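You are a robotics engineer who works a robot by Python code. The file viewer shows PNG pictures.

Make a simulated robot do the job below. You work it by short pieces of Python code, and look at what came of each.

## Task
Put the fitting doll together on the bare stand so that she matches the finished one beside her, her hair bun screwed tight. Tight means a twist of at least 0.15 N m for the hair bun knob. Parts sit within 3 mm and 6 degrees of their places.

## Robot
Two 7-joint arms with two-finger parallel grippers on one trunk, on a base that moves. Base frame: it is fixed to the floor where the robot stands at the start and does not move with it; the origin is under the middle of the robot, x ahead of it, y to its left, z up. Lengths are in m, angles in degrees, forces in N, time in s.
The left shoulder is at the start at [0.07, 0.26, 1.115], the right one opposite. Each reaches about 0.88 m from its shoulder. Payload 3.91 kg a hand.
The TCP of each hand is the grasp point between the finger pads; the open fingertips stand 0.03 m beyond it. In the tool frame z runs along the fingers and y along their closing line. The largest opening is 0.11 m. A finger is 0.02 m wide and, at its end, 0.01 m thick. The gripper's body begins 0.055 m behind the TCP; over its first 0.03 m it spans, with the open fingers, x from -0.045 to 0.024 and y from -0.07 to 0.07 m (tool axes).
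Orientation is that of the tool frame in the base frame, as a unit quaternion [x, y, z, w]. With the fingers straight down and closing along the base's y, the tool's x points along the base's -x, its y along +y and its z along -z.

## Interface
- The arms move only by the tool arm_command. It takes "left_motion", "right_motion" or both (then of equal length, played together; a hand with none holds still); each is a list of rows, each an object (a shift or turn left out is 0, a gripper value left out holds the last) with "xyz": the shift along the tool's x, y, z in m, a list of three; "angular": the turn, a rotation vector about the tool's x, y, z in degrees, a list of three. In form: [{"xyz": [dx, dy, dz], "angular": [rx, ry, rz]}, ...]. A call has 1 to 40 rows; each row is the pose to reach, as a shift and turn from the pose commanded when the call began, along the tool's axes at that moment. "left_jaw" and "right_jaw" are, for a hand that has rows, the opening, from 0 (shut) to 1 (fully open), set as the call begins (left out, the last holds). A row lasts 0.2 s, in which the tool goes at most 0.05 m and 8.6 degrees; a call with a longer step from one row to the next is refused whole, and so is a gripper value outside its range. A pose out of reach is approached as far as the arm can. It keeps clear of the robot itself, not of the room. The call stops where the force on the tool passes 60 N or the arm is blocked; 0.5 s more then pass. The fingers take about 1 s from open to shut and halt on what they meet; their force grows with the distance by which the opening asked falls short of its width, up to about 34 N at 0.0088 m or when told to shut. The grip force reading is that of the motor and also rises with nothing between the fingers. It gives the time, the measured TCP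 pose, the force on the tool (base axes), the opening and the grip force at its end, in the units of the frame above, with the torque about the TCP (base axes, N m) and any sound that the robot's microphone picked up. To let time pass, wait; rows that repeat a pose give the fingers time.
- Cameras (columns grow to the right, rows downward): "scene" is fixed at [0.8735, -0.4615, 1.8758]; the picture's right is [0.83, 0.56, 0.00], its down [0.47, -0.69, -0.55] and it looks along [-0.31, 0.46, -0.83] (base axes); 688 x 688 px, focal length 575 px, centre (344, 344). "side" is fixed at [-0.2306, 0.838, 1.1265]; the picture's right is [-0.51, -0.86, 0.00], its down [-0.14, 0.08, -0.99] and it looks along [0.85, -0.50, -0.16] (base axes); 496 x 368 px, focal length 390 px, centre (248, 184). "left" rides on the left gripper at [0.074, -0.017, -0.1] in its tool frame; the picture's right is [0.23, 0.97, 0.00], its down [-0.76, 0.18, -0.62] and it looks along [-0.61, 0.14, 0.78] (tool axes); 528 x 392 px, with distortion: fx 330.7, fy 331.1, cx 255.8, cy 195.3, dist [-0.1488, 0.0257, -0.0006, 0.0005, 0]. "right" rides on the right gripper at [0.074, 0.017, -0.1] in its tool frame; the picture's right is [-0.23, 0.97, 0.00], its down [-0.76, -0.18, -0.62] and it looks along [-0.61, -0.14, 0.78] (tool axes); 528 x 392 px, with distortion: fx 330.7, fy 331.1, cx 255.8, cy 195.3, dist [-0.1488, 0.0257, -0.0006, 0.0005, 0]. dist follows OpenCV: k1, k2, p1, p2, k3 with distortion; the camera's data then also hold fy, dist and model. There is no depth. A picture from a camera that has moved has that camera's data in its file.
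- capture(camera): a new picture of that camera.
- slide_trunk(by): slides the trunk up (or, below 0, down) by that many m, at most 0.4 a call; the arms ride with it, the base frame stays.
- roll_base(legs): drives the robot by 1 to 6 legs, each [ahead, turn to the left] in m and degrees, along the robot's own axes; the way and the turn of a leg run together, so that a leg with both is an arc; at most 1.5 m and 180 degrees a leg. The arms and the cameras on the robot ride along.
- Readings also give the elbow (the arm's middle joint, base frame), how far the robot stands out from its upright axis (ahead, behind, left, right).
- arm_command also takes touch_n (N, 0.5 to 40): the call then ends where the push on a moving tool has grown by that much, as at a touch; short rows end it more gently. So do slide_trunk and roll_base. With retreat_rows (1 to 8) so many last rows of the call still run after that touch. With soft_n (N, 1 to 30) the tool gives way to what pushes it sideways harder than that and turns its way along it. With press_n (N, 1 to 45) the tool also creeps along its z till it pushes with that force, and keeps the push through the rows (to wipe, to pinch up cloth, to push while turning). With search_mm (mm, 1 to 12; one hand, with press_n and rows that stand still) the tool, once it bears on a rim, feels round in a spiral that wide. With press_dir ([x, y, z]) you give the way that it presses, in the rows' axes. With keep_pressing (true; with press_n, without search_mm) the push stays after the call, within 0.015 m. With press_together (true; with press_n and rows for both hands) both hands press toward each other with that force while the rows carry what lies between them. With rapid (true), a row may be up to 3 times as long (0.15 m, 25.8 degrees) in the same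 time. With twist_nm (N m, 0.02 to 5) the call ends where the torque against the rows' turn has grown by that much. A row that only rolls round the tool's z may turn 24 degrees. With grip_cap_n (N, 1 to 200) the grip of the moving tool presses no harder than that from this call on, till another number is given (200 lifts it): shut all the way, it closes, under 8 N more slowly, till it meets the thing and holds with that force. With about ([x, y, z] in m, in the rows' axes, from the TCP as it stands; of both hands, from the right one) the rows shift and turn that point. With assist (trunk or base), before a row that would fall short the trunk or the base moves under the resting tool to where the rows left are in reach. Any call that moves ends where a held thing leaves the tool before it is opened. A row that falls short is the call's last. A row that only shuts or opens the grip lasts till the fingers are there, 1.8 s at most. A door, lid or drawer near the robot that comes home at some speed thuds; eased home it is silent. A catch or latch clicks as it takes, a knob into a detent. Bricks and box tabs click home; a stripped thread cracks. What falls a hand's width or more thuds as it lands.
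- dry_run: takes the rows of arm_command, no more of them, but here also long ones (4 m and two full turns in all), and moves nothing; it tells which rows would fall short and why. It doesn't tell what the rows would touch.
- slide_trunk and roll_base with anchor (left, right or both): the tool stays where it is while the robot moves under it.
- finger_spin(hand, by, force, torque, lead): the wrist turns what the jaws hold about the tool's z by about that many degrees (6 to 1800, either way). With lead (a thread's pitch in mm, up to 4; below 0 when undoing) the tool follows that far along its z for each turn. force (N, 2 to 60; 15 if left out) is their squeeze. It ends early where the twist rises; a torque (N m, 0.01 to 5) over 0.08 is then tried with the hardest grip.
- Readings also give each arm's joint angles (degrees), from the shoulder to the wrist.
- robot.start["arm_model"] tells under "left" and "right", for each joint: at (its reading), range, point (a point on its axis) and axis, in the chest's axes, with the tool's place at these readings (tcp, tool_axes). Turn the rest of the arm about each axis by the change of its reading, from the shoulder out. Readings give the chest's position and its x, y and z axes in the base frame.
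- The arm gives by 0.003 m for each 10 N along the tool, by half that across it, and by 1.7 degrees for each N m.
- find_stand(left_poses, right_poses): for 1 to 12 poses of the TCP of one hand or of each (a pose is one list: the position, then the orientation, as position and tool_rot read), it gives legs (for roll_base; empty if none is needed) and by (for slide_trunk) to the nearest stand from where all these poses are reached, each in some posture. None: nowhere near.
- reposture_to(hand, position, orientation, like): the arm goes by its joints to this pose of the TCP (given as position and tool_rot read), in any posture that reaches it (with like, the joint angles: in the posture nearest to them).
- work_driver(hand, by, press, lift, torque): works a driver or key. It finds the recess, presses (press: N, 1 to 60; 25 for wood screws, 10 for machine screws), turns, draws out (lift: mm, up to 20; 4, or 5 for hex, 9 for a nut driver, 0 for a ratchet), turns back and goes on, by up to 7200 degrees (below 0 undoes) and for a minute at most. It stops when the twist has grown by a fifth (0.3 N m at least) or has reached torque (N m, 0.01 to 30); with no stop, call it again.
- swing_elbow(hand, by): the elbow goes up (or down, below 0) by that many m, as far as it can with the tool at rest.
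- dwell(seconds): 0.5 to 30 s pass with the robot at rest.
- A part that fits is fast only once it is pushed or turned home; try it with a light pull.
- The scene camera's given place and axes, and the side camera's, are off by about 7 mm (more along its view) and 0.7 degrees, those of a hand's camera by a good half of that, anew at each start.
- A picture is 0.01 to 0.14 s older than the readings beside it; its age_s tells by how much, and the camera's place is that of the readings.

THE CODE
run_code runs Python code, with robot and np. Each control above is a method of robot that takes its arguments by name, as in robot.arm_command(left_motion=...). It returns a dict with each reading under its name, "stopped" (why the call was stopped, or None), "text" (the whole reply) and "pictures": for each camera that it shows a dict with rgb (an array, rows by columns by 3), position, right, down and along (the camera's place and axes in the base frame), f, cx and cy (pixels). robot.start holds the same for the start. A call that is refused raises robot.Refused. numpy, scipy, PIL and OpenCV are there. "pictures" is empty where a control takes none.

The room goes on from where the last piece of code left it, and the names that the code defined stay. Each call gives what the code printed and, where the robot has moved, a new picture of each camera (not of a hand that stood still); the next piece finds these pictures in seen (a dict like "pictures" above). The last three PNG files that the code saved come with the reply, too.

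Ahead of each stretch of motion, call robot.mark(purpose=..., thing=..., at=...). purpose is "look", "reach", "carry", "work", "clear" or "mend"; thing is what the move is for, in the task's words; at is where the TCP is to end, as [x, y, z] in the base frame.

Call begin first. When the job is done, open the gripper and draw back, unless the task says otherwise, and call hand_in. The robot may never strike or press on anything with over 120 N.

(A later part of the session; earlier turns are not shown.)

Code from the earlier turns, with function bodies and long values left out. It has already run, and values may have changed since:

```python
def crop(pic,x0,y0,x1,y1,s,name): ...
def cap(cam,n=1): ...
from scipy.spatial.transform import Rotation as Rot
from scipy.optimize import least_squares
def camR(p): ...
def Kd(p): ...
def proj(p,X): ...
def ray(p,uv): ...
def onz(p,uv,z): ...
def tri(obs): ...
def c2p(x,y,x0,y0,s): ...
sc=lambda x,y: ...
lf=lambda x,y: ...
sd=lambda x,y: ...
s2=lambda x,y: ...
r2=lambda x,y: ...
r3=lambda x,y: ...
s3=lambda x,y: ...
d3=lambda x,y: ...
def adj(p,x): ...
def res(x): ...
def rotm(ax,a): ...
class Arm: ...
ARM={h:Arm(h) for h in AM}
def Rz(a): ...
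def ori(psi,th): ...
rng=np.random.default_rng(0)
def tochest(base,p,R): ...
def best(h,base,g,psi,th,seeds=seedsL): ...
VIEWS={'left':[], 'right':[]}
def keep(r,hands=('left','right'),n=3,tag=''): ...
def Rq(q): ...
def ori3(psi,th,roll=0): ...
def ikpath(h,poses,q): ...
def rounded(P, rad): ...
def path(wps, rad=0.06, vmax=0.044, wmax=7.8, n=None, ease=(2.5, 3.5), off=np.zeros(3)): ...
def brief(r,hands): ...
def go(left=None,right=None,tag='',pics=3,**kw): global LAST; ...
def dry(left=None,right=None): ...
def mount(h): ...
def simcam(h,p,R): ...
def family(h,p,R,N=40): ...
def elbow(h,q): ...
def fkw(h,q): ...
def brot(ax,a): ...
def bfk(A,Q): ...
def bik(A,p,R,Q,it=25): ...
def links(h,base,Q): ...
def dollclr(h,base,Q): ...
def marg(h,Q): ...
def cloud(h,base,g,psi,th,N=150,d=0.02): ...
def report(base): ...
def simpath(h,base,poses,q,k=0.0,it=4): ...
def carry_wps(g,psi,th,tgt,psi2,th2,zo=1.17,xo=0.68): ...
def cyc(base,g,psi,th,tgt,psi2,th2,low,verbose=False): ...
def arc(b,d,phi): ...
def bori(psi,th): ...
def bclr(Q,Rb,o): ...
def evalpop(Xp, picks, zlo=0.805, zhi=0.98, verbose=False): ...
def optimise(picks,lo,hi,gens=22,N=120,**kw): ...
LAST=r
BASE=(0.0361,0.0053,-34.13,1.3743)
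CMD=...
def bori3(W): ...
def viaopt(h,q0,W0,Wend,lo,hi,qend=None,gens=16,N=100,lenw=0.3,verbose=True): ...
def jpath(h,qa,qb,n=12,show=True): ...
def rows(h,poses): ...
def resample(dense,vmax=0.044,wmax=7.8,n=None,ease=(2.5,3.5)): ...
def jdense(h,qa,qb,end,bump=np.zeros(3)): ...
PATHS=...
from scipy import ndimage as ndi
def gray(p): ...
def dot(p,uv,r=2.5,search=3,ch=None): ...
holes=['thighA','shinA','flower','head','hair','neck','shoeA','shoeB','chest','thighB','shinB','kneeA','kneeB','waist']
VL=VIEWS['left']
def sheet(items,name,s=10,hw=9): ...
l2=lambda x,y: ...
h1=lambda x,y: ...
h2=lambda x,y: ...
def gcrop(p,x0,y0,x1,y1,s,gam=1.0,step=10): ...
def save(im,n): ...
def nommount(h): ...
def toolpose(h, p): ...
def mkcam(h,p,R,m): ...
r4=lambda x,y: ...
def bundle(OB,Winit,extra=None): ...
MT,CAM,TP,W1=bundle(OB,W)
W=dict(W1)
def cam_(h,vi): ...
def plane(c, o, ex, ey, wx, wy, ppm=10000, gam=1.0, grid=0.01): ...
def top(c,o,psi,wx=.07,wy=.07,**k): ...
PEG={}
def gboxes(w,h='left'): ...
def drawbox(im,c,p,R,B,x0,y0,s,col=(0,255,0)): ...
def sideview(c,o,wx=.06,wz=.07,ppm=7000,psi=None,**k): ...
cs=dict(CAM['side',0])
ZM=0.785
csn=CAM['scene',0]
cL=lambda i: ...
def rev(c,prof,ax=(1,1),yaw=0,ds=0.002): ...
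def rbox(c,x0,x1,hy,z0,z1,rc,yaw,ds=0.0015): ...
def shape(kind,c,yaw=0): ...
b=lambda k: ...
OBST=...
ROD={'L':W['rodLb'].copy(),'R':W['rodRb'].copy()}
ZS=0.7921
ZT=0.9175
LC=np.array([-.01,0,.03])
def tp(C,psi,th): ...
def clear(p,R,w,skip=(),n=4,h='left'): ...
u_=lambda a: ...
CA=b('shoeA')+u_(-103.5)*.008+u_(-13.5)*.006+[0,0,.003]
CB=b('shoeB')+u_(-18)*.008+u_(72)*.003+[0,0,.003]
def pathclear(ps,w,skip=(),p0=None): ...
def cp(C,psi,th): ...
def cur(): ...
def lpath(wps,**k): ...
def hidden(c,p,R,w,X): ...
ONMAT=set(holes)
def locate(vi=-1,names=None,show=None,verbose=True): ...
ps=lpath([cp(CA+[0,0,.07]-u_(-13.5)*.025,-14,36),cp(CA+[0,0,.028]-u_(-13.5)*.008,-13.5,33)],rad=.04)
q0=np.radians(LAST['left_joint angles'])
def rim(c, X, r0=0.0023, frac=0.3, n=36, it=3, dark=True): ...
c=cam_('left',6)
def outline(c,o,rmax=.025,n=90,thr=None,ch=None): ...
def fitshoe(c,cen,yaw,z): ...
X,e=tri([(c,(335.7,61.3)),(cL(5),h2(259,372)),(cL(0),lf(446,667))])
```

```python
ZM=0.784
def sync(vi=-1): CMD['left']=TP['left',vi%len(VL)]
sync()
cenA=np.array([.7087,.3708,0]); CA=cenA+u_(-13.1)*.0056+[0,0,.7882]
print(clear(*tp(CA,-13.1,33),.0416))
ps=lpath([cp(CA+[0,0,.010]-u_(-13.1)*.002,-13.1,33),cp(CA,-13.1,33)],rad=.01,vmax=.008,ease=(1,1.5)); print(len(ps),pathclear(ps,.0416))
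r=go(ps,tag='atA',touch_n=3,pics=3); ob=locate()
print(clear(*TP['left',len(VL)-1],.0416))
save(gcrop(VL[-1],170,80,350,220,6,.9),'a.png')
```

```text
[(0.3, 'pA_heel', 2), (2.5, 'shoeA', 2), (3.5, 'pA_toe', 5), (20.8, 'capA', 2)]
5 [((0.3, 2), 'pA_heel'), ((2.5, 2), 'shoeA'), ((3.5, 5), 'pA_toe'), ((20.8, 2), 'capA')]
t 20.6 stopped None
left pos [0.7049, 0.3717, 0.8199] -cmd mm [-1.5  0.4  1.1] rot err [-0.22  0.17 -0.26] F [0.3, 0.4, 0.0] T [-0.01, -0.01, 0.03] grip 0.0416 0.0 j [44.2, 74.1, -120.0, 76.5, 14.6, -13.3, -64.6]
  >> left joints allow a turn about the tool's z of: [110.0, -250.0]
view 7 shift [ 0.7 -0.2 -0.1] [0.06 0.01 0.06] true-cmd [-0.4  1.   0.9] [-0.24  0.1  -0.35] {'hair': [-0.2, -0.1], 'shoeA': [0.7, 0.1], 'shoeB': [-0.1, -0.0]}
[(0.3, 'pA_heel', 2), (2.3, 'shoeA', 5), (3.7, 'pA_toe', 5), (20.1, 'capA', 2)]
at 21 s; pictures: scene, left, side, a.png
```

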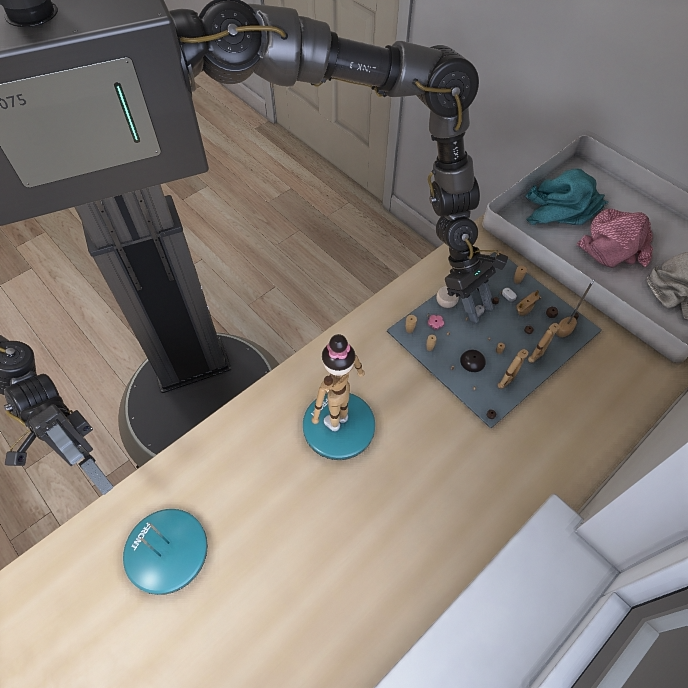

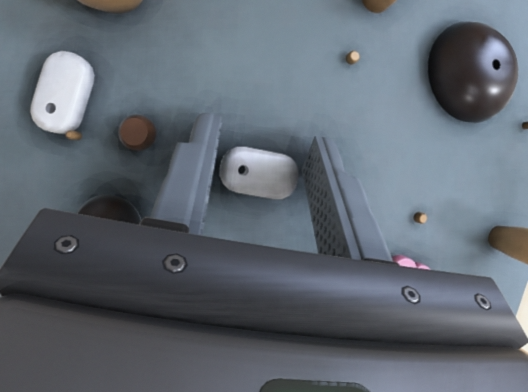

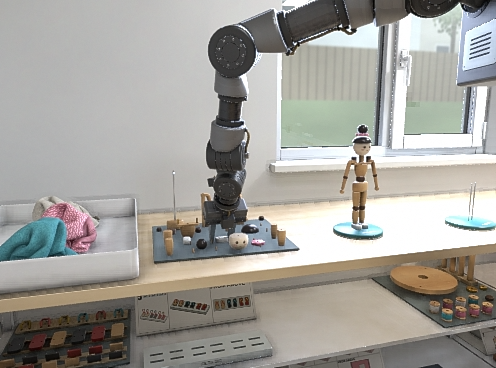

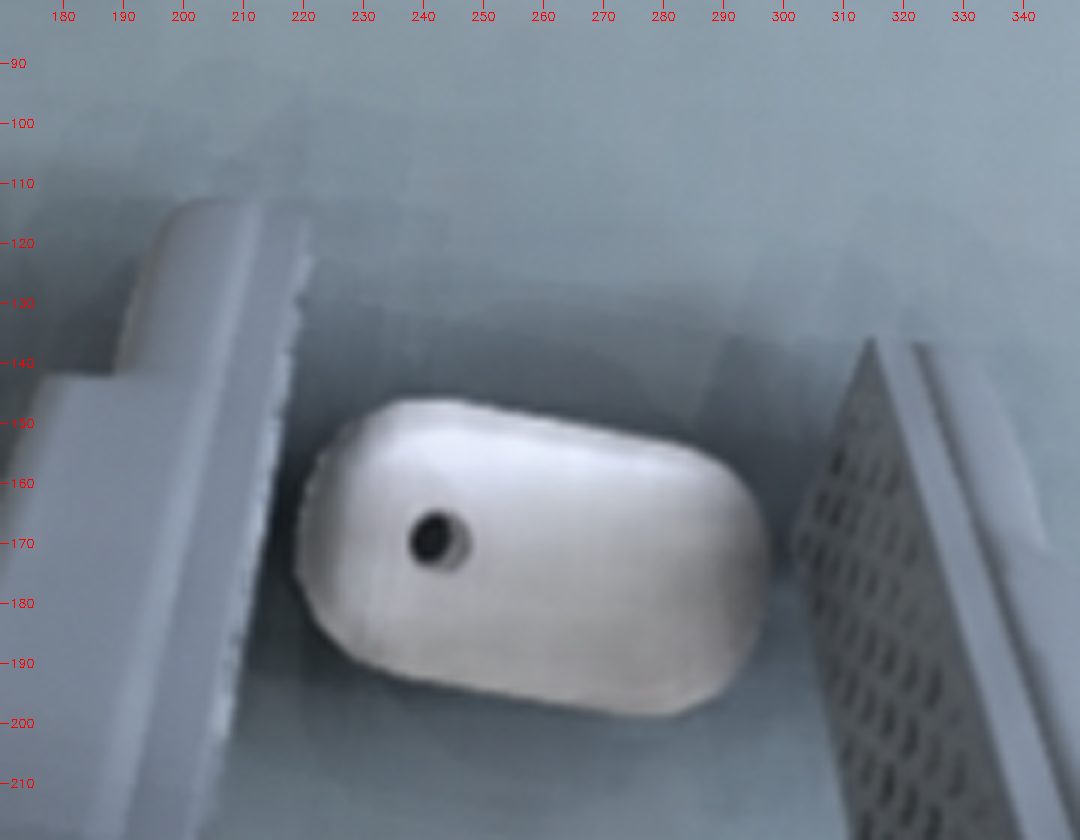

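```python
def still(n=1,h='left'): return [CMD[h]]*n
def locate(vi=-1,names=None,verbose=True,skip=()):
    vi=vi%len(VL); v=VL[vi]; p0,R0=toolpose('left',v); c=mkcam('left',p0,R0,MT['left']); c['rgbf']=v['rgbf']; ob=[]
    for k in (names or ONMAT):
        X=W[k]; uv=proj(c,X)[0]; zc=(X-c['position'])@c['along']
        if k in skip or zc<.05 or np.hypot(*((X-c['position'])@camR(c))[:2])/zc>1.2 or hidden(c,p0,R0,v['grip'],X): continue
        r_=.0022*330/zc; z=dot(v,uv,r=r_,search=int(2+.002*330/zc))
        if z is None or z[3]<12 or not .5<z[2]/r_<1.4: continue
        uv=z[:2]
        if r_>2.8:
            Xr,rr,e=rim(c,onz(c,uv,X[2]))
            if .0019<rr<.0027 and e<.12: uv=proj(c,Xr)[0]
        ob.append((k,uv))
    def f(x):
        c=mkcam('left',p0+x[:3],Rot.from_rotvec(x[3:]).as_matrix()@R0,MT['left'])
        return np.r_[x[:3]/.0007,x[3:]/.0012,np.ravel([(proj(c,W[k])[0]-uv)/.25 for k,uv in ob])]
    s=least_squares(f,np.zeros(6),x_scale=.001,loss='soft_l1'); p,R=p0+s.x[:3],Rot.from_rotvec(s.x[3:]).as_matrix()@R0
    CAM['left',vi]=mkcam('left',p,R,MT['left']); TP['left',vi]=(p,R); v['ob']=ob
    if verbose: print('view',vi,'shift',(s.x[:3]*1000).round(1),np.degrees(s.x[3:]).round(2),'true-cmd',((p-v['cmd'][0])*1000).round(1),np.degrees(Rot.from_matrix(R@v['cmd'][1].T).as_rotvec()).round(2),{k:(proj(CAM['left',vi],W[k])[0]-uv).round(1).tolist() for k,uv in ob})
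    return ob
locate(6);locate(7)
r=go(still(),tag='gripA',left_jaw=0,grip_cap_n=20,pics=4); ONMAT.discard('shoeA'); locate()
c=cam_('left',len(VL)-1); X,r_,e=rim(c,W['shoeA']); print(X,r_,e); print(fitshoe(c,cenA,-103,.794))
save(np.hstack([top(cam_('left',7),W['shoeA'],-13.1,.06,.06),top(c,W['shoeA'],-13.1,.06,.06)]),'a.png')
```

```text
view 6 shift [ 0.6 -0.2 -1.3] [-0.02 -0.   -0.01] true-cmd [ 0.3  1.5 -1.5] [ 0.03 -0.33  0.05] {'hair': [0.0, 0.0], 'shoeA': [-0.1, -0.1], 'shoeB': [0.1, 0.1]}
view 7 shift [ 0.7 -0.1 -0.3] [-0.   -0.    0.04] true-cmd [-0.3  1.1  0.7] [-0.31  0.09 -0.37] {'hair': [-0.0, -0.0], 'shoeA': [0.0, -0.2], 'shoeB': [-0.0, 0.1]}
t 21.4 stopped None
left pos [0.7051, 0.3714, 0.8197] -cmd mm [-1.3  0.1  0.9] rot err [0.12 0.38 0.31] F [0.6, -0.4, -0.3] T [0.02, 0.01, 0.05] grip 0.035 18.7 j [44.5, 74.1, -119.9, 76.7, 13.6, -13.8, -64.3]
  >> left joints allow a turn about the tool's z of: [110.0, -250.0]
view 8 shift [ 0.5 -0.1  0.1] [-0.01 -0.    0.01] true-cmd [-0.2  0.6  0.6] [0.13 0.37 0.18] {'hair': [0.0, -0.0], 'shoeB': [0.0, 0.0]}
[0.7107 0.3787 0.7988] 0.0022905604049679672 0.04453068851468047
(array([   0.7089,    0.3706, -102.7035,    0.0186,    0.0106,    0.0099]), np.float64(0.08253968751238683))
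at 21 s; pictures: scene, left, side, a.png
```

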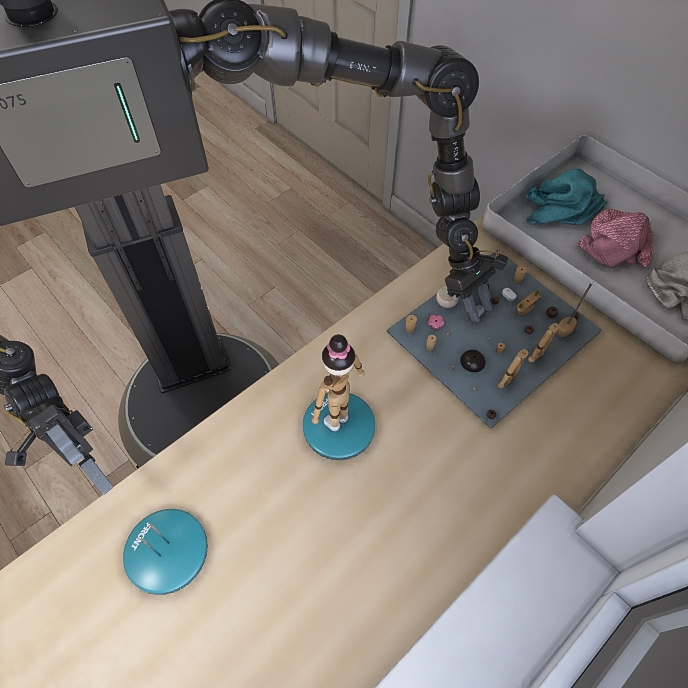

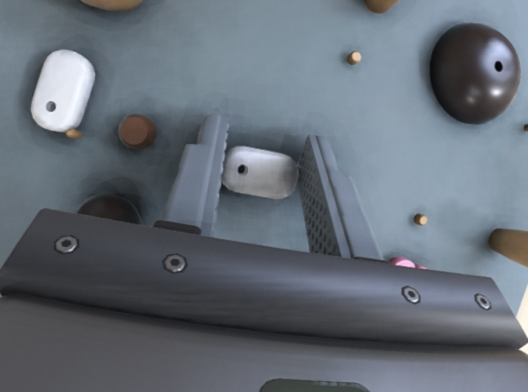

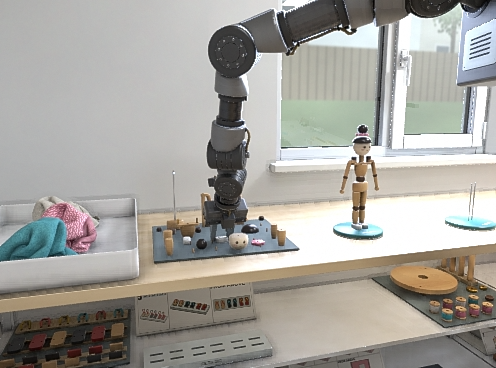

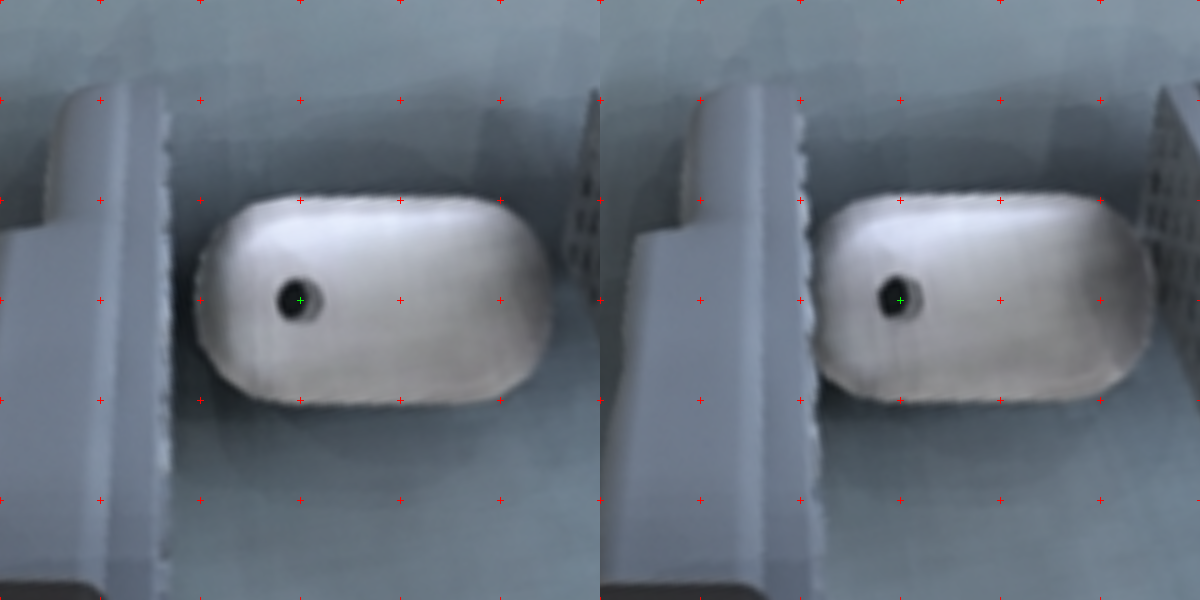

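```python
def inhand(vi,X,axis=(0,0,1),yaw=None):
    p,R=TP['left',vi]; return dict(top=R.T@(np.array(X)-p),axis=R.T@np.array(axis,float),fwd=None if yaw is None else R.T@u_(yaw))
H=inhand(8,X,yaw=-102.8); H['len']=0.0148; print(H)
FRONT=187.5
def place_pose(H,Xtop,yaw=None,psi=-82.5):
    # tool pose that puts the bore's top at Xtop, upright, with the part's heading at yaw (or the hand's at psi)
    z=H['axis']; f=H['fwd'] if yaw is not None else np.array([0,0,1.])-z*z[2]; f=f-z*(f@z); f/=np.linalg.norm(f)
    a=u_(yaw if yaw is not None else psi); R=np.array([a,np.cross([0,0,1],a),[0,0,1]]).T@np.array([f,np.cross(z,f),z])
    return np.array(Xtop)-R@H['top'],R
def lc(pose): return (pose[0]+pose[1]@LC,pose[1])
def carry(goal,lift=.05,above=.05,v2=(.80,.17,1.15,-24,42),v1=(.64,-.17,1.175,-64,42),rad=.12):
    c0=cur(); g=lc(goal)
    return lpath([(c0[0]+[0,0,lift],c0[1]),cp(v2[:3],*v2[3:]),cp(v1[:3],*v1[3:]),(g[0]+[0,0,above],g[1]),g],rad=[lift*.6,rad,rad,above*.8],ease=(3,4))
sync()
goal=place_pose(H,[*ROD['L'][:2],ZT+H['len']+.015],FRONT); ps=carry(goal); print(len(ps),pathclear(ps,.035,skip=('shoeA',))); dry(ps)
q0=np.radians(LAST['left_joint angles']); Q,E=simpath('left',BASE,ps,q0)
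def worst(p,R,N=200):
    pc,Rc=tochest(BASE,p,R); Qs,e=bik(ARM['left'],pc,Rc,rng.uniform(np.radians([-60,-20,-147,20,-80,-100,-170]),np.radians([160,120,90,140,80,100,170]),(N,7))); Qs=Qs[e<1e-3]
    c_=dollclr('left',BASE,Qs); return c_.min().round(3),np.degrees(Qs[c_.argmin()]).round()
for (p,R),q in list(zip(ps,Q))[::2]+[(ps[-1],Q[-1])]: print(p.round(3),np.degrees(q).round(),dollclr('left',BASE,q).round(2),worst(p,R))
print(worst(goal[0]-[0,0,.14],goal[1]))
```

```text
{'top': array([-0.0087, -0.0076,  0.0189]), 'axis': array([ 0.5389, -0.0008, -0.8424]), 'fwd': array([0.0023, 1.    , 0.0005]), 'len': 0.0148}
30 [((6.5, 2), 'pA_heel'), ((10.8, 5), 'pA_toe'), ((21.7, 2), 'rodL'), ((24.3, 2), 'capA')]
every row is in reach
[0.706 0.372 0.831] [  46.   76. -120.   79.   12.  -14.  -65.] [0.32] (np.float64(0.109), array([ 44.,  13., 107.,  76.,  39., -69.,  51.]))
[0.713 0.356 0.894] [  55.   84. -117.   91.    3.  -17.  -70.] [0.31] (np.float64(0.101), array([ 45.,  13.,  94.,  83.,  67., -75.,  35.]))
[0.732 0.311 0.966] [  64.   90. -110.  101.  -11.  -21.  -73.] [0.3] (np.float64(0.104), array([ 40.,   8., 102.,  95., -72., -95., 164.]))
[0.751 0.265 1.038] [  73.   91. -101.  107.  -26.  -24.  -71.] [0.28] (np.float64(0.053), array([  54.,    5.,  103.,  103.,  -72., -106.,  157.]))
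[0.768 0.218 1.108] [ 80.  89. -93. 111. -42. -24. -66.] [0.27] (np.float64(0.045), array([  60.,    1.,   95.,  109.,  -65., -112.,  155.]))
[0.767 0.152 1.164] [ 87.  83. -88. 115. -55. -26. -59.] [0.24] (np.float64(0.039), array([  56.,   -6.,   77.,  115.,  -45., -114.,  151.]))
[0.741 0.073 1.187] [ 90.  76. -86. 118. -60. -24. -56.] [0.21] (np.float64(0.208), array([116.,  -1., 119., 118.,  72., -27., -28.]))
[ 0.704 -0.006  1.193] [ 91.  66. -85. 121. -62. -25. -53.] [0.17] (np.float64(0.171), array([-43., 131.,  20., 122., -20., -21., -46.]))
[ 0.668 -0.085  1.197] [ 91.  56. -85. 121. -62. -24. -53.] [0.15] (np.float64(0.149), array([-47., 141.,  25., 122., -17., -20., -45.]))
[ 0.628 -0.161  1.184] [ 90.  46. -86. 117. -60. -25. -56.] [0.14] (np.float64(0.137), array([ 122.,   35., -138.,  119.,  -24.,  -20.,  -48.]))
[ 0.586 -0.23   1.152] [ 87.  33. -88. 111. -60. -27. -56.] [0.14] (np.float64(0.07), array([  35.,   -1.,  -26.,  112.,   55., -113.,  126.]))
[ 0.545 -0.292  1.107] [ 84.  22. -90. 102. -57. -29. -60.] [0.16] (np.float64(0.073), array([  40.,   -3.,  -42.,   99.,   84., -110.,  109.]))
[ 0.503 -0.354  1.063] [ 80.  11. -93.  90. -53. -28. -66.] [0.14] (np.float64(0.038), array([ 52.,   2., -43.,  84., -82., -54., -91.]))
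[ 0.467 -0.408  1.015] [ 76.   1. -96.  75. -49. -23. -74.] [0.12] (np.float64(0.051), array([  56.,   -2.,  -57.,   71.,  -64.,  -47., -102.]))
[ 0.461 -0.416  0.973] [ 73.  -2. -99.  69. -43. -23. -79.] [0.1] (np.float64(0.051), array([  54.,   -3.,  -62.,   66.,  -54.,  -44., -108.]))
[ 0.461 -0.416  0.968] [ 72.  -2. -99.  68. -43. -23. -79.] [0.1] (np.float64(0.051), array([  54.,   -2.,  -64.,   65.,  -53.,  -42., -107.]))
(np.float64(0.082), array([  52.,   -9.,  -88.,   38.,  -29.,  -19., -113.]))
at 21 s; pictures: scene, side
```

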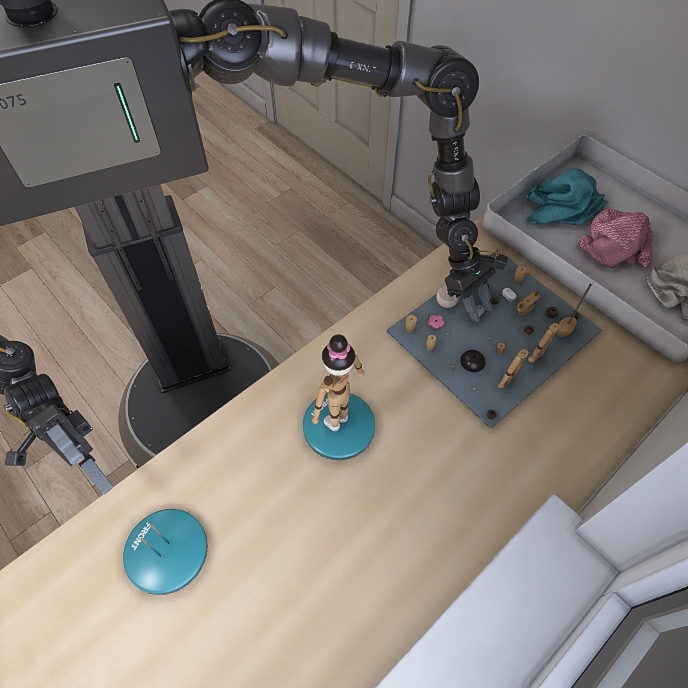

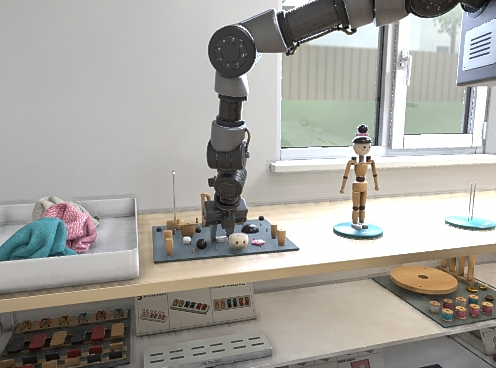

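```python
goal0=place_pose(H,np.array([*ROD['L'][:2],ZT+H['len']+.022])+u_(97.5)*.018,FRONT); ps=carry(goal0,above=.04)
PATHS.append(('left',q0,ps)); del OBST['shoeA']
robot.mark(purpose='carry',thing='first shoe',at=(goal[0]-[0,0,.14]).tolist())
r=go(ps,tag='overL',pics=4); keep(r,['right'],4,'overL'); print(np.degrees(simpath('left',BASE,ps,q0)[0][-1]).round())
save(gcrop(VL[-1],150,30,400,230,5,.9),'a.png'); save(gcrop(VIEWS['right'][-1],240,0,420,130,7,.9),'b.png')
```

```text
t 27.8 stopped None
left pos [0.4536, -0.3971, 0.9775] -cmd mm [-5.5  1.5  2.6] rot err [-0.39 -0.3  -0.1 ] F [-0.7, -0.2, 0.0] T [0.0, -0.02, 0.02] grip 0.0349 17.8 j [72.6, 1.1, -97.9, 75.7, -44.5, -26.4, -76.6]
  >> left joints allow a turn about the tool's z of: [130.0, -220.0]
[ 72.   1. -98.  74. -44. -25. -77.]
at 28 s; pictures: scene, left, side, a.png, b.png
```

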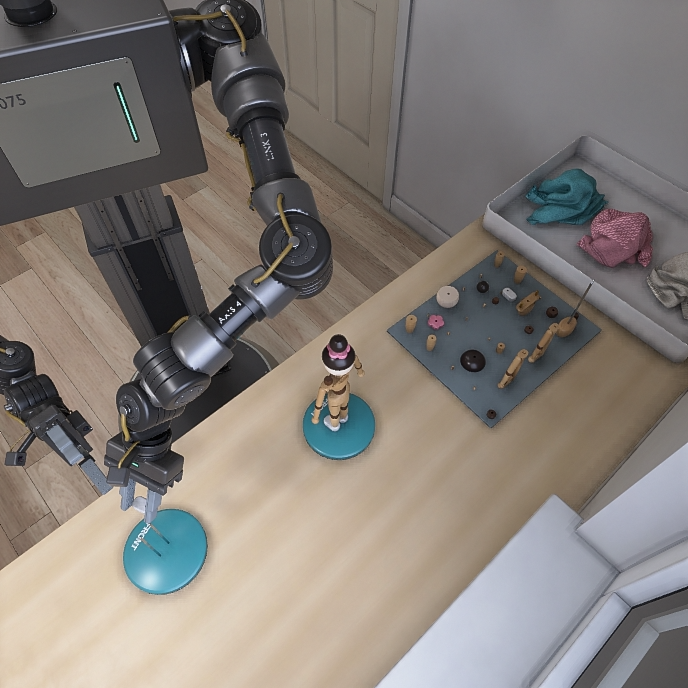

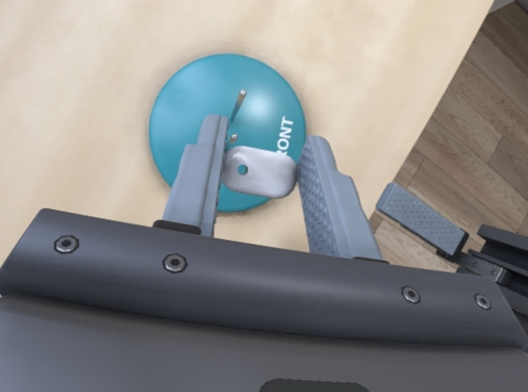

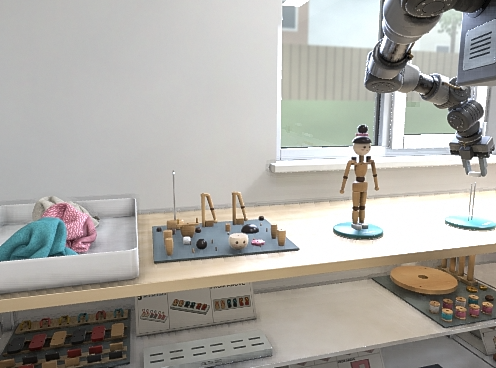

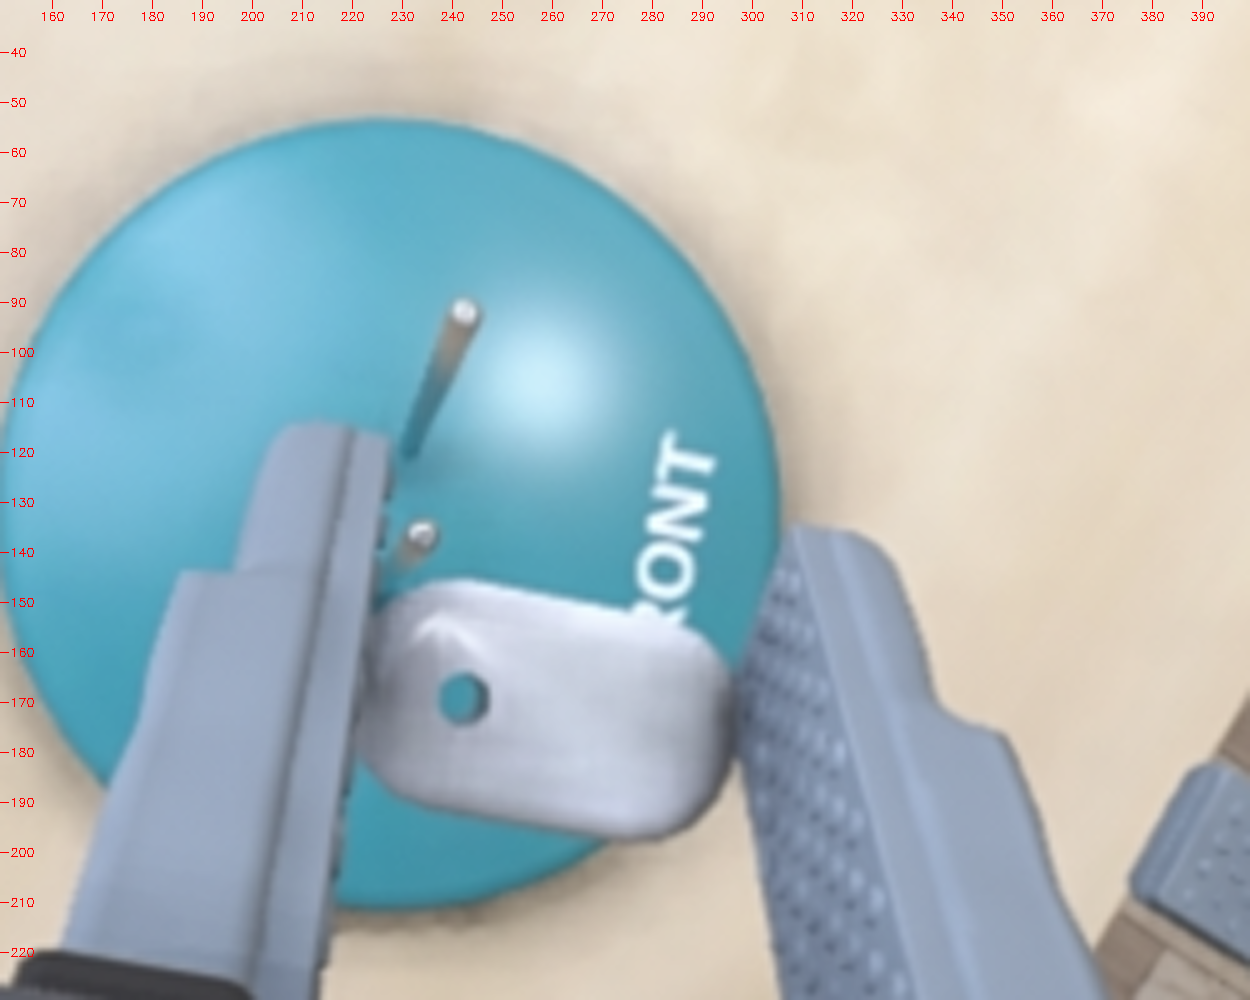

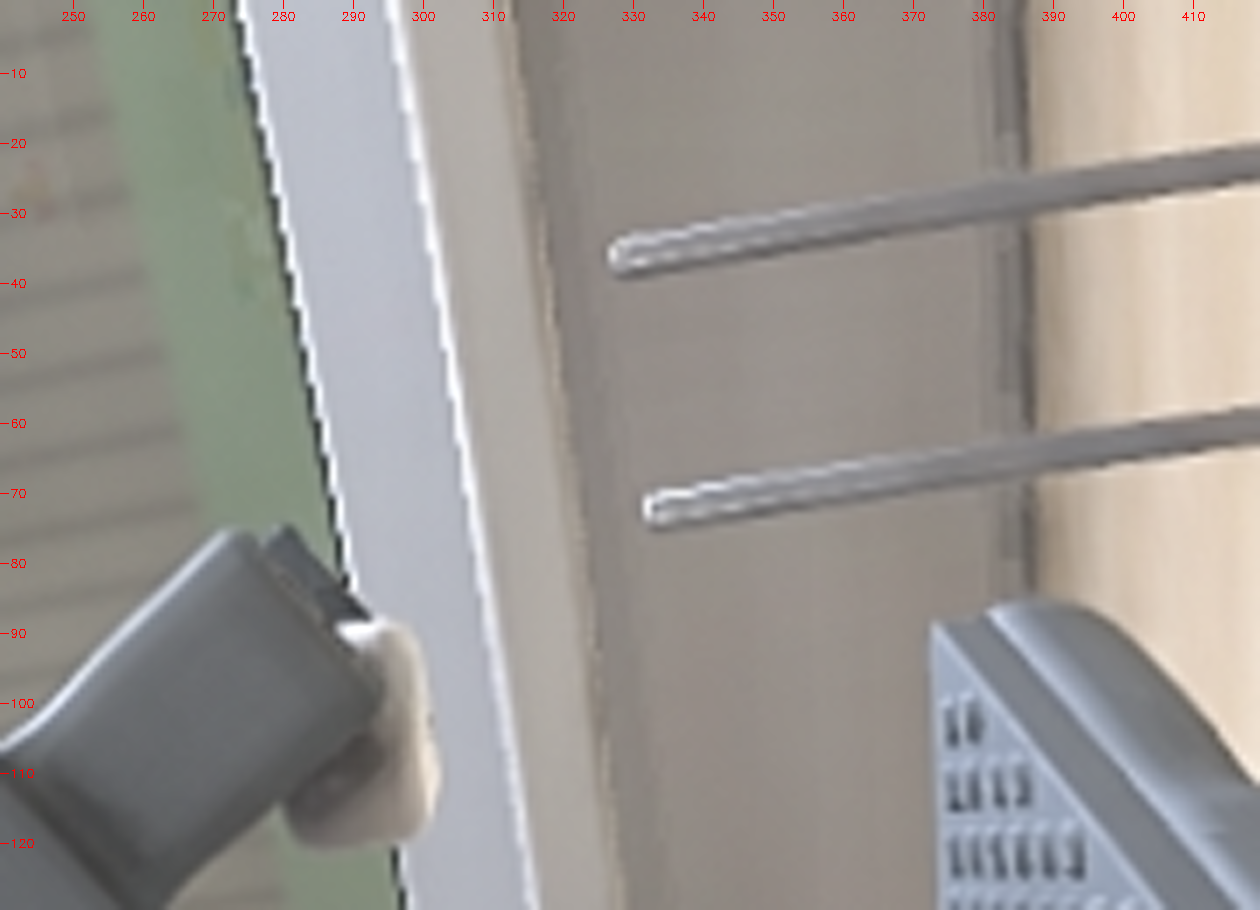

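```python
def comp(c,a,b_):  # c * (a^-1 b)
    return c[0]+c[1]@a[1].T@(b_[0]-a[0]), c[1]@a[1].T@b_[1]
c7=comp(VL[6]['cmd'],TP['left',6],VL[7]['cmd']); c9=comp(c7,TP['left',8],VL[9]['cmd'])
VL[7]['cmd']=VL[8]['cmd']=c7; VL[9]['cmd']=c9; CMD['left']=c9
for vi in range(5,10):
    p,R=TP.get(('left',vi),toolpose('left',VL[vi])); print(vi,((p-VL[vi]['cmd'][0])*1000).round(1),np.degrees(Rot.from_matrix(R@VL[vi]['cmd'][1].T).as_rotvec()).round(2))
c=cam_('left',9); print(c['position'])
tips={}
for k,uv in (('R',(242.5,92)),('L',(234,136.5))):
    X0=onz(c,uv,ZT); X1,r1,e1=rim(c,X0,r0=.0013,dark=False); tips[k]=X1; print(k,X0,X1,r1,e1)
d=tips['L']-tips['R']; print(np.linalg.norm(d),np.degrees(np.arctan2(d[1],d[0])))
print('R base',onz(c,(231.2,119.8),ZS))
p,R=toolpose('left',VL[9]); Xh=p+R@H['top']; Xr,r_,e=rim(c,Xh); print('hole',Xh,Xr,r_,e, 'axis',R@H['axis'])
save(np.hstack([top(c,tips[k],-82.5,.012,.012,ppm=35000,grid=.002) for k in 'RL']+[top(c,Xh,-82.5,.012,.012,ppm=35000,grid=.002)]),'a.png')
save(top(c,[*(.5*(tips['L']+tips['R']))[:2],ZS],-82.5,.18,.18,ppm=5500),'b.png')
```

```text
5 [-0.8  1.7 -0.4] [ 0.02 -0.03  0.05]
6 [ 0.3  1.5 -1.5] [ 0.03 -0.33  0.05]
7 [ 0.1  2.6 -0.8] [-0.28 -0.24 -0.31]
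8 [ 0.3  2.  -0.9] [0.17 0.04 0.23]
9 [-1.8  1.8  0.3] [-0.08 -0.13  0.07]
[ 0.475  -0.4     1.1041]
R [ 0.4717 -0.4402  0.9175] [ 0.4717 -0.4403  0.9175] 0.0012002758387831818 0.047625767036326636
L [ 0.4685 -0.4152  0.9175] [ 0.4685 -0.4152  0.9175] 0.0013226910695642768 0.07075638947501642
0.02531938541963356 97.27409802171202
R base [ 0.4714 -0.4393  0.7921]
hole [ 0.4618 -0.3993  0.9576] [ 0.4619 -0.3993  0.9576] 0.0023214150548446183 0.03527071591783283 axis [-0.003   0.0043  1.    ]
at 28 s; pictures: a.png, b.png
```

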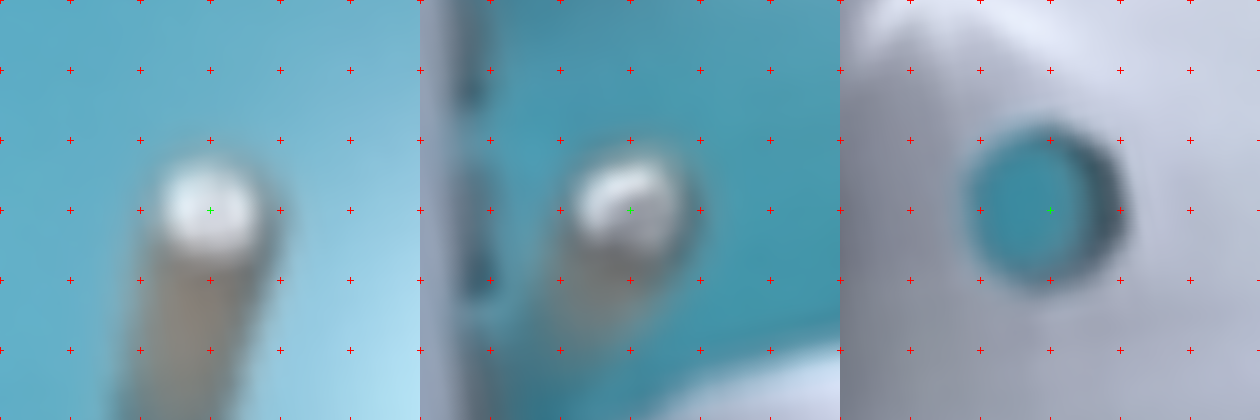

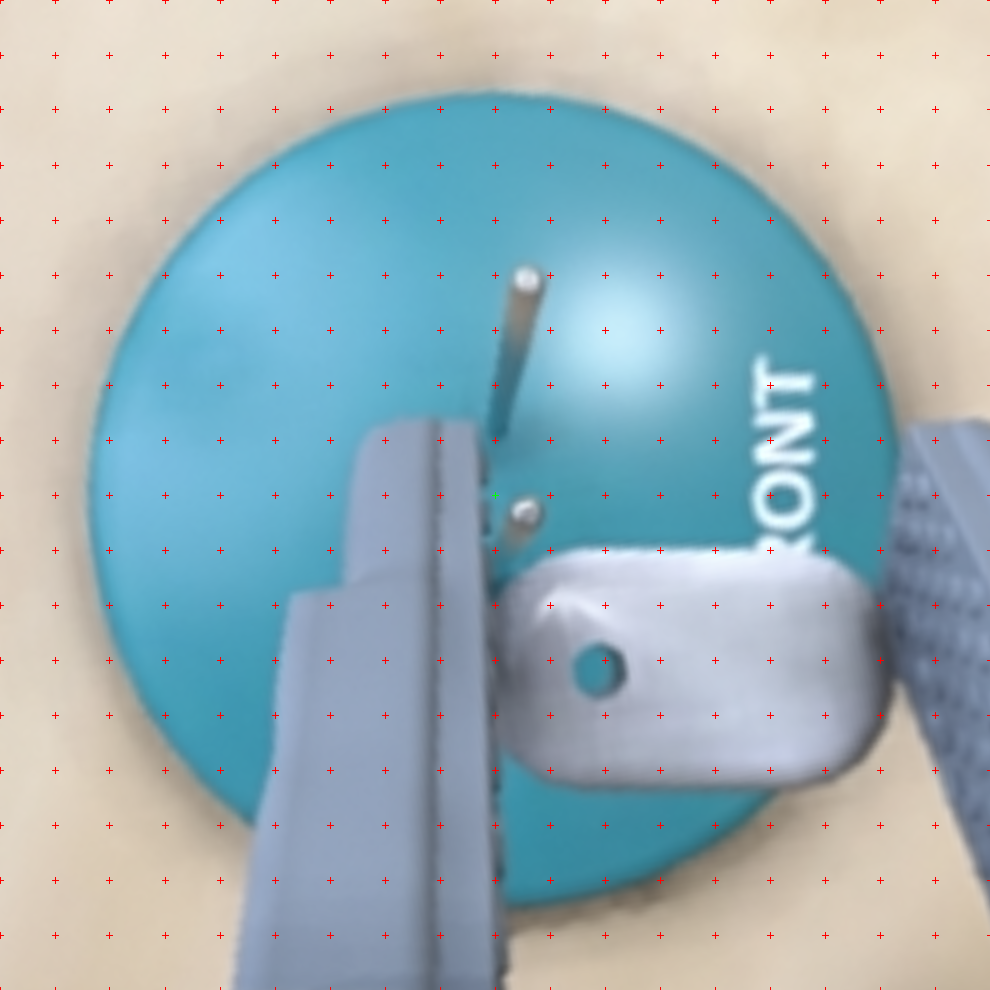

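```python
ZT=0.919
for k in 'RL': ROD[k]=np.array([*onz(c,proj(c,tips[k])[0],ZT)[:2],ZS]); OBST['rod'+k]=rev(ROD[k],[(0,.002),(ZT-ZS,.002)])
print(ROD)
H['top']=R.T@(Xr-p)
def shift(d,n=None,vmax=.012,ease=(1,2),dR=None,about=None,h='left'):
    p,R=CMD[h]; about=np.zeros(3) if about is None else about
    ds=d if isinstance(d,list) else [d]
    return path([(p+R@about,R)]+[(p+R@about+x,R if dR is None else dR@R) for x in ds],rad=.006,vmax=vmax,n=n,ease=ease,off=about)
d=np.array([*ROD['L'][:2],ZT+H['len']+.003])-Xr; print(d)
ps=shift([d+[0,0,.008],d],vmax=.009); print(len(ps))
r=go(ps,tag='alignL',pics=4); keep(r,['right'],4,'alignL')
c=cam_('left',10); p,R=toolpose('left',VL[10]); Xh=p+R@H['top']
tR,r1,e1=rim(c,[*ROD['R'][:2],ZT],r0=.0013,dark=False); print('R tip',tR,r1,e1,'hole',Xh,'axis',R@H['axis'])
save(np.hstack([top(c,tR,-82.5,.012,.012,ppm=35000,grid=.002),top(c,Xh,-82.5,.012,.012,ppm=35000,grid=.002),top(c,Xh-[0,0,.018],-82.5,.012,.012,ppm=35000,grid=.002)]),'a.png'); save(gcrop(VIEWS['right'][-1],280,20,380,110,10,.9),'b.png')
```

```text
{'L': array([ 0.4686, -0.4151,  0.7921]), 'R': array([ 0.4718, -0.44  ,  0.7921])}
[ 0.0067 -0.0158 -0.0208]
5
t 29.1 stopped None
left pos [0.4609, -0.4134, 0.9581] -cmd mm [-1.4  1.5  1.1] rot err [-0.22 -0.26  0.13] F [0.7, 0.5, 0.2] T [-0.02, 0.03, -0.03] grip 0.0349 18.0 j [71.0, -1.5, -99.3, 68.2, -41.1, -23.5, -80.7]
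  >> left joints allow a turn about the tool's z of: [130.0, -210.0]
R tip [ 0.4721 -0.4406  0.919 ] 0.001167694641333231 0.03869296866651657 hole [ 0.4694 -0.4148  0.9372] axis [-0.0043  0.0054  1.    ]
at 29 s; pictures: scene, left, side, a.png, b.png
```

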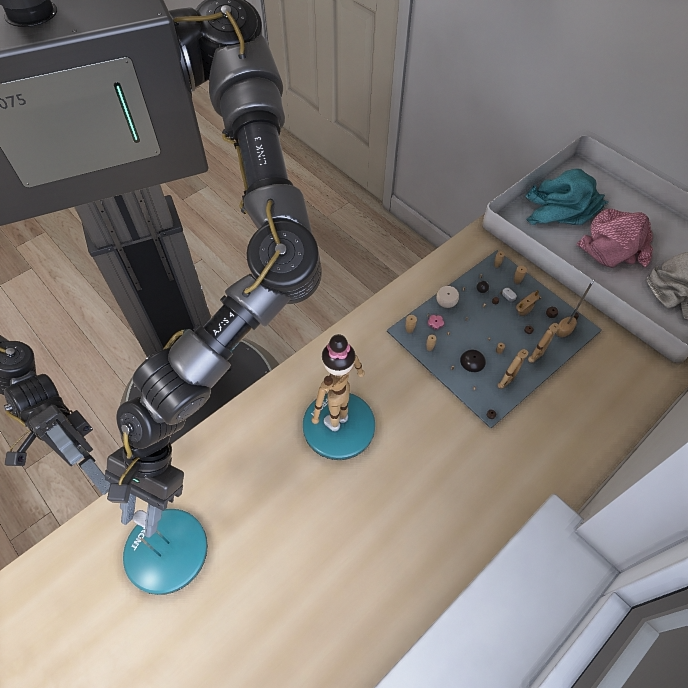

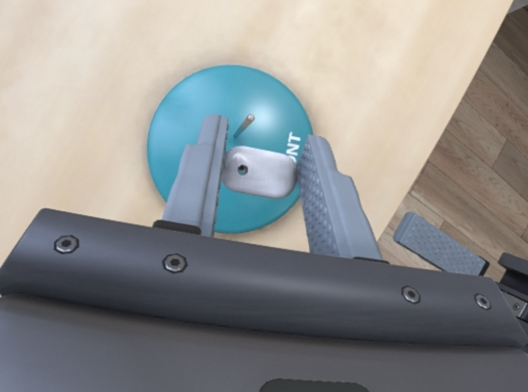

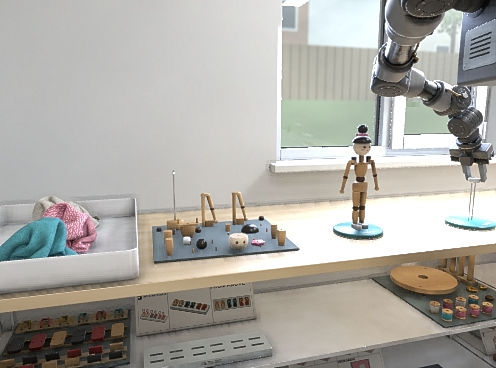

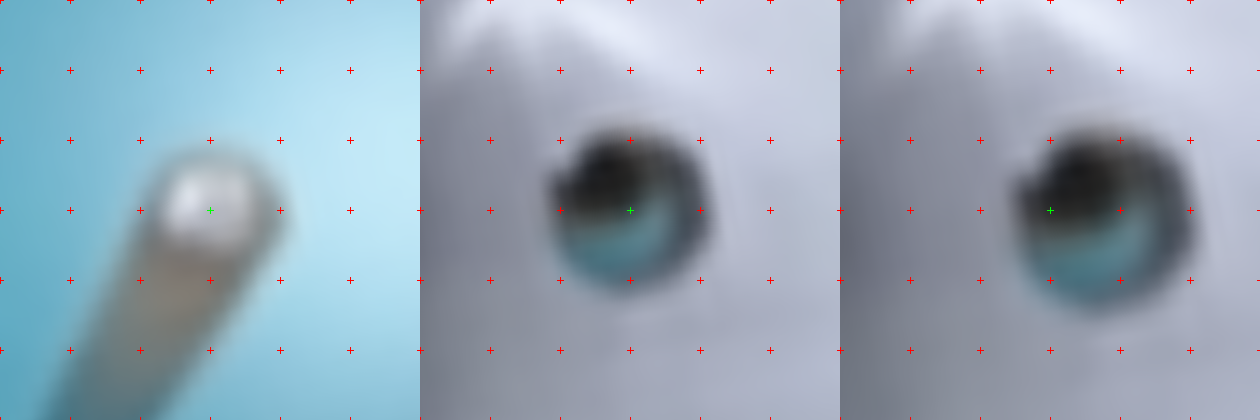

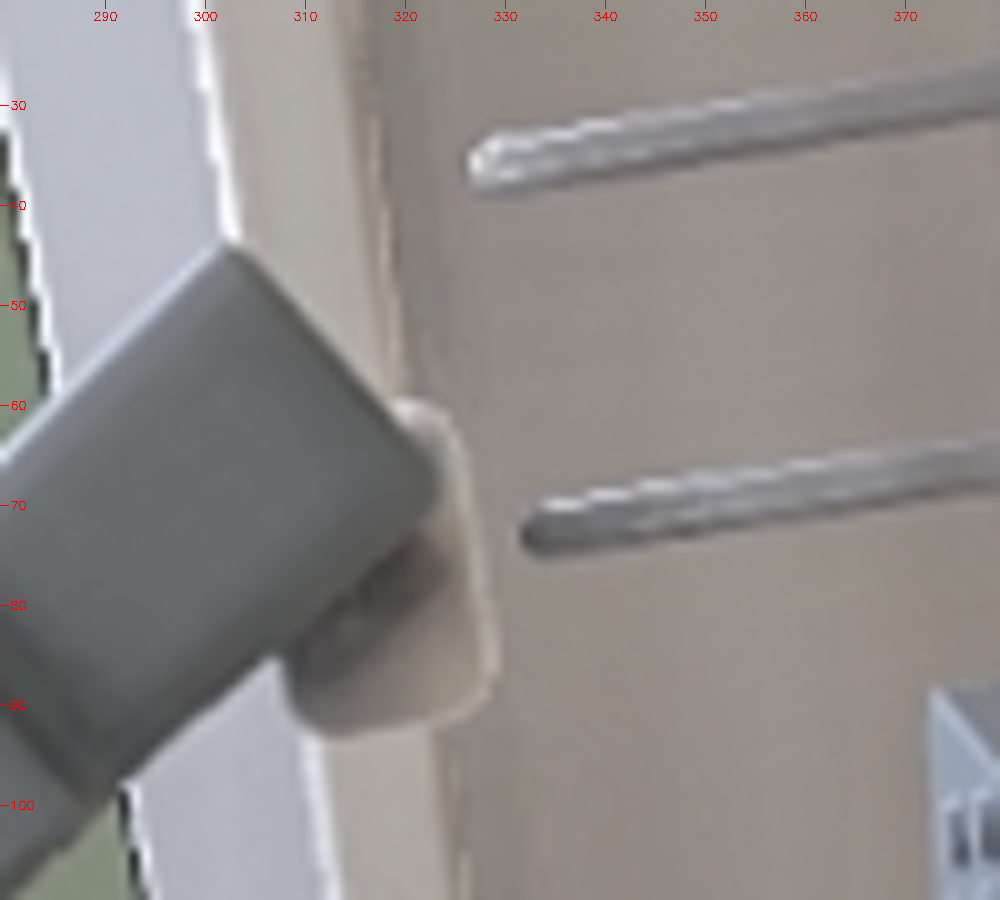

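```python
d=np.array([-.0005,-.0010,0])
ps=shift([d+[0,0,-.001],d+[0,0,-.016]],vmax=.004,ease=(2,1)); print(len(ps))
r=go(ps,tag='thread',touch_n=4,pics=4); keep(r,['right'],2,'thread')
c=cam_('left',11); p,R=toolpose('left',VL[11]); Xh=p+R@H['top']
tR,r1,e1=rim(c,[*ROD['R'][:2],ZT],r0=.0013,dark=False); print('R tip',tR,r1,e1,'hole',Xh,'axis',R@H['axis'])
save(np.hstack([top(c,tR,-82.5,.012,.012,ppm=35000,grid=.002),top(c,Xh,-82.5,.012,.012,ppm=35000,grid=.002)]),'a.png'); save(gcrop(VIEWS['right'][-1],280,20,380,110,10,.9),'b.png')
```

```text
6
t 30.5 stopped stopped in row 4 (left hand): the force on the tool changed by as much as was asked; the commanded pose now lies on the row's line, as far along as the tool got
left pos [0.4606, -0.4144, 0.9517] -cmd mm [0. 0. 0.] rot err [-0.13 -0.2   0.03] F [-1.1, 0.8, 0.1] T [0.03, -0.02, 0.02] grip 0.0349 18.3 j [70.5, -1.9, -99.6, 67.1, -40.5, -23.2, -81.3]
  >> left joints allow a turn about the tool's z of: [130.0, -200.0] | stopped in row 4 (left hand): the force on the tool changed by as much as was asked; the commanded pose now lies on the row's line, as far along as the tool got
R tip [ 0.4733 -0.4403  0.919 ] 0.0018797854436852005 0.0674418417311519 hole [ 0.469  -0.4167  0.9319] axis [-0.0051  0.0049  1.    ]
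at 30 s; pictures: scene, left, side, a.png, b.png
```

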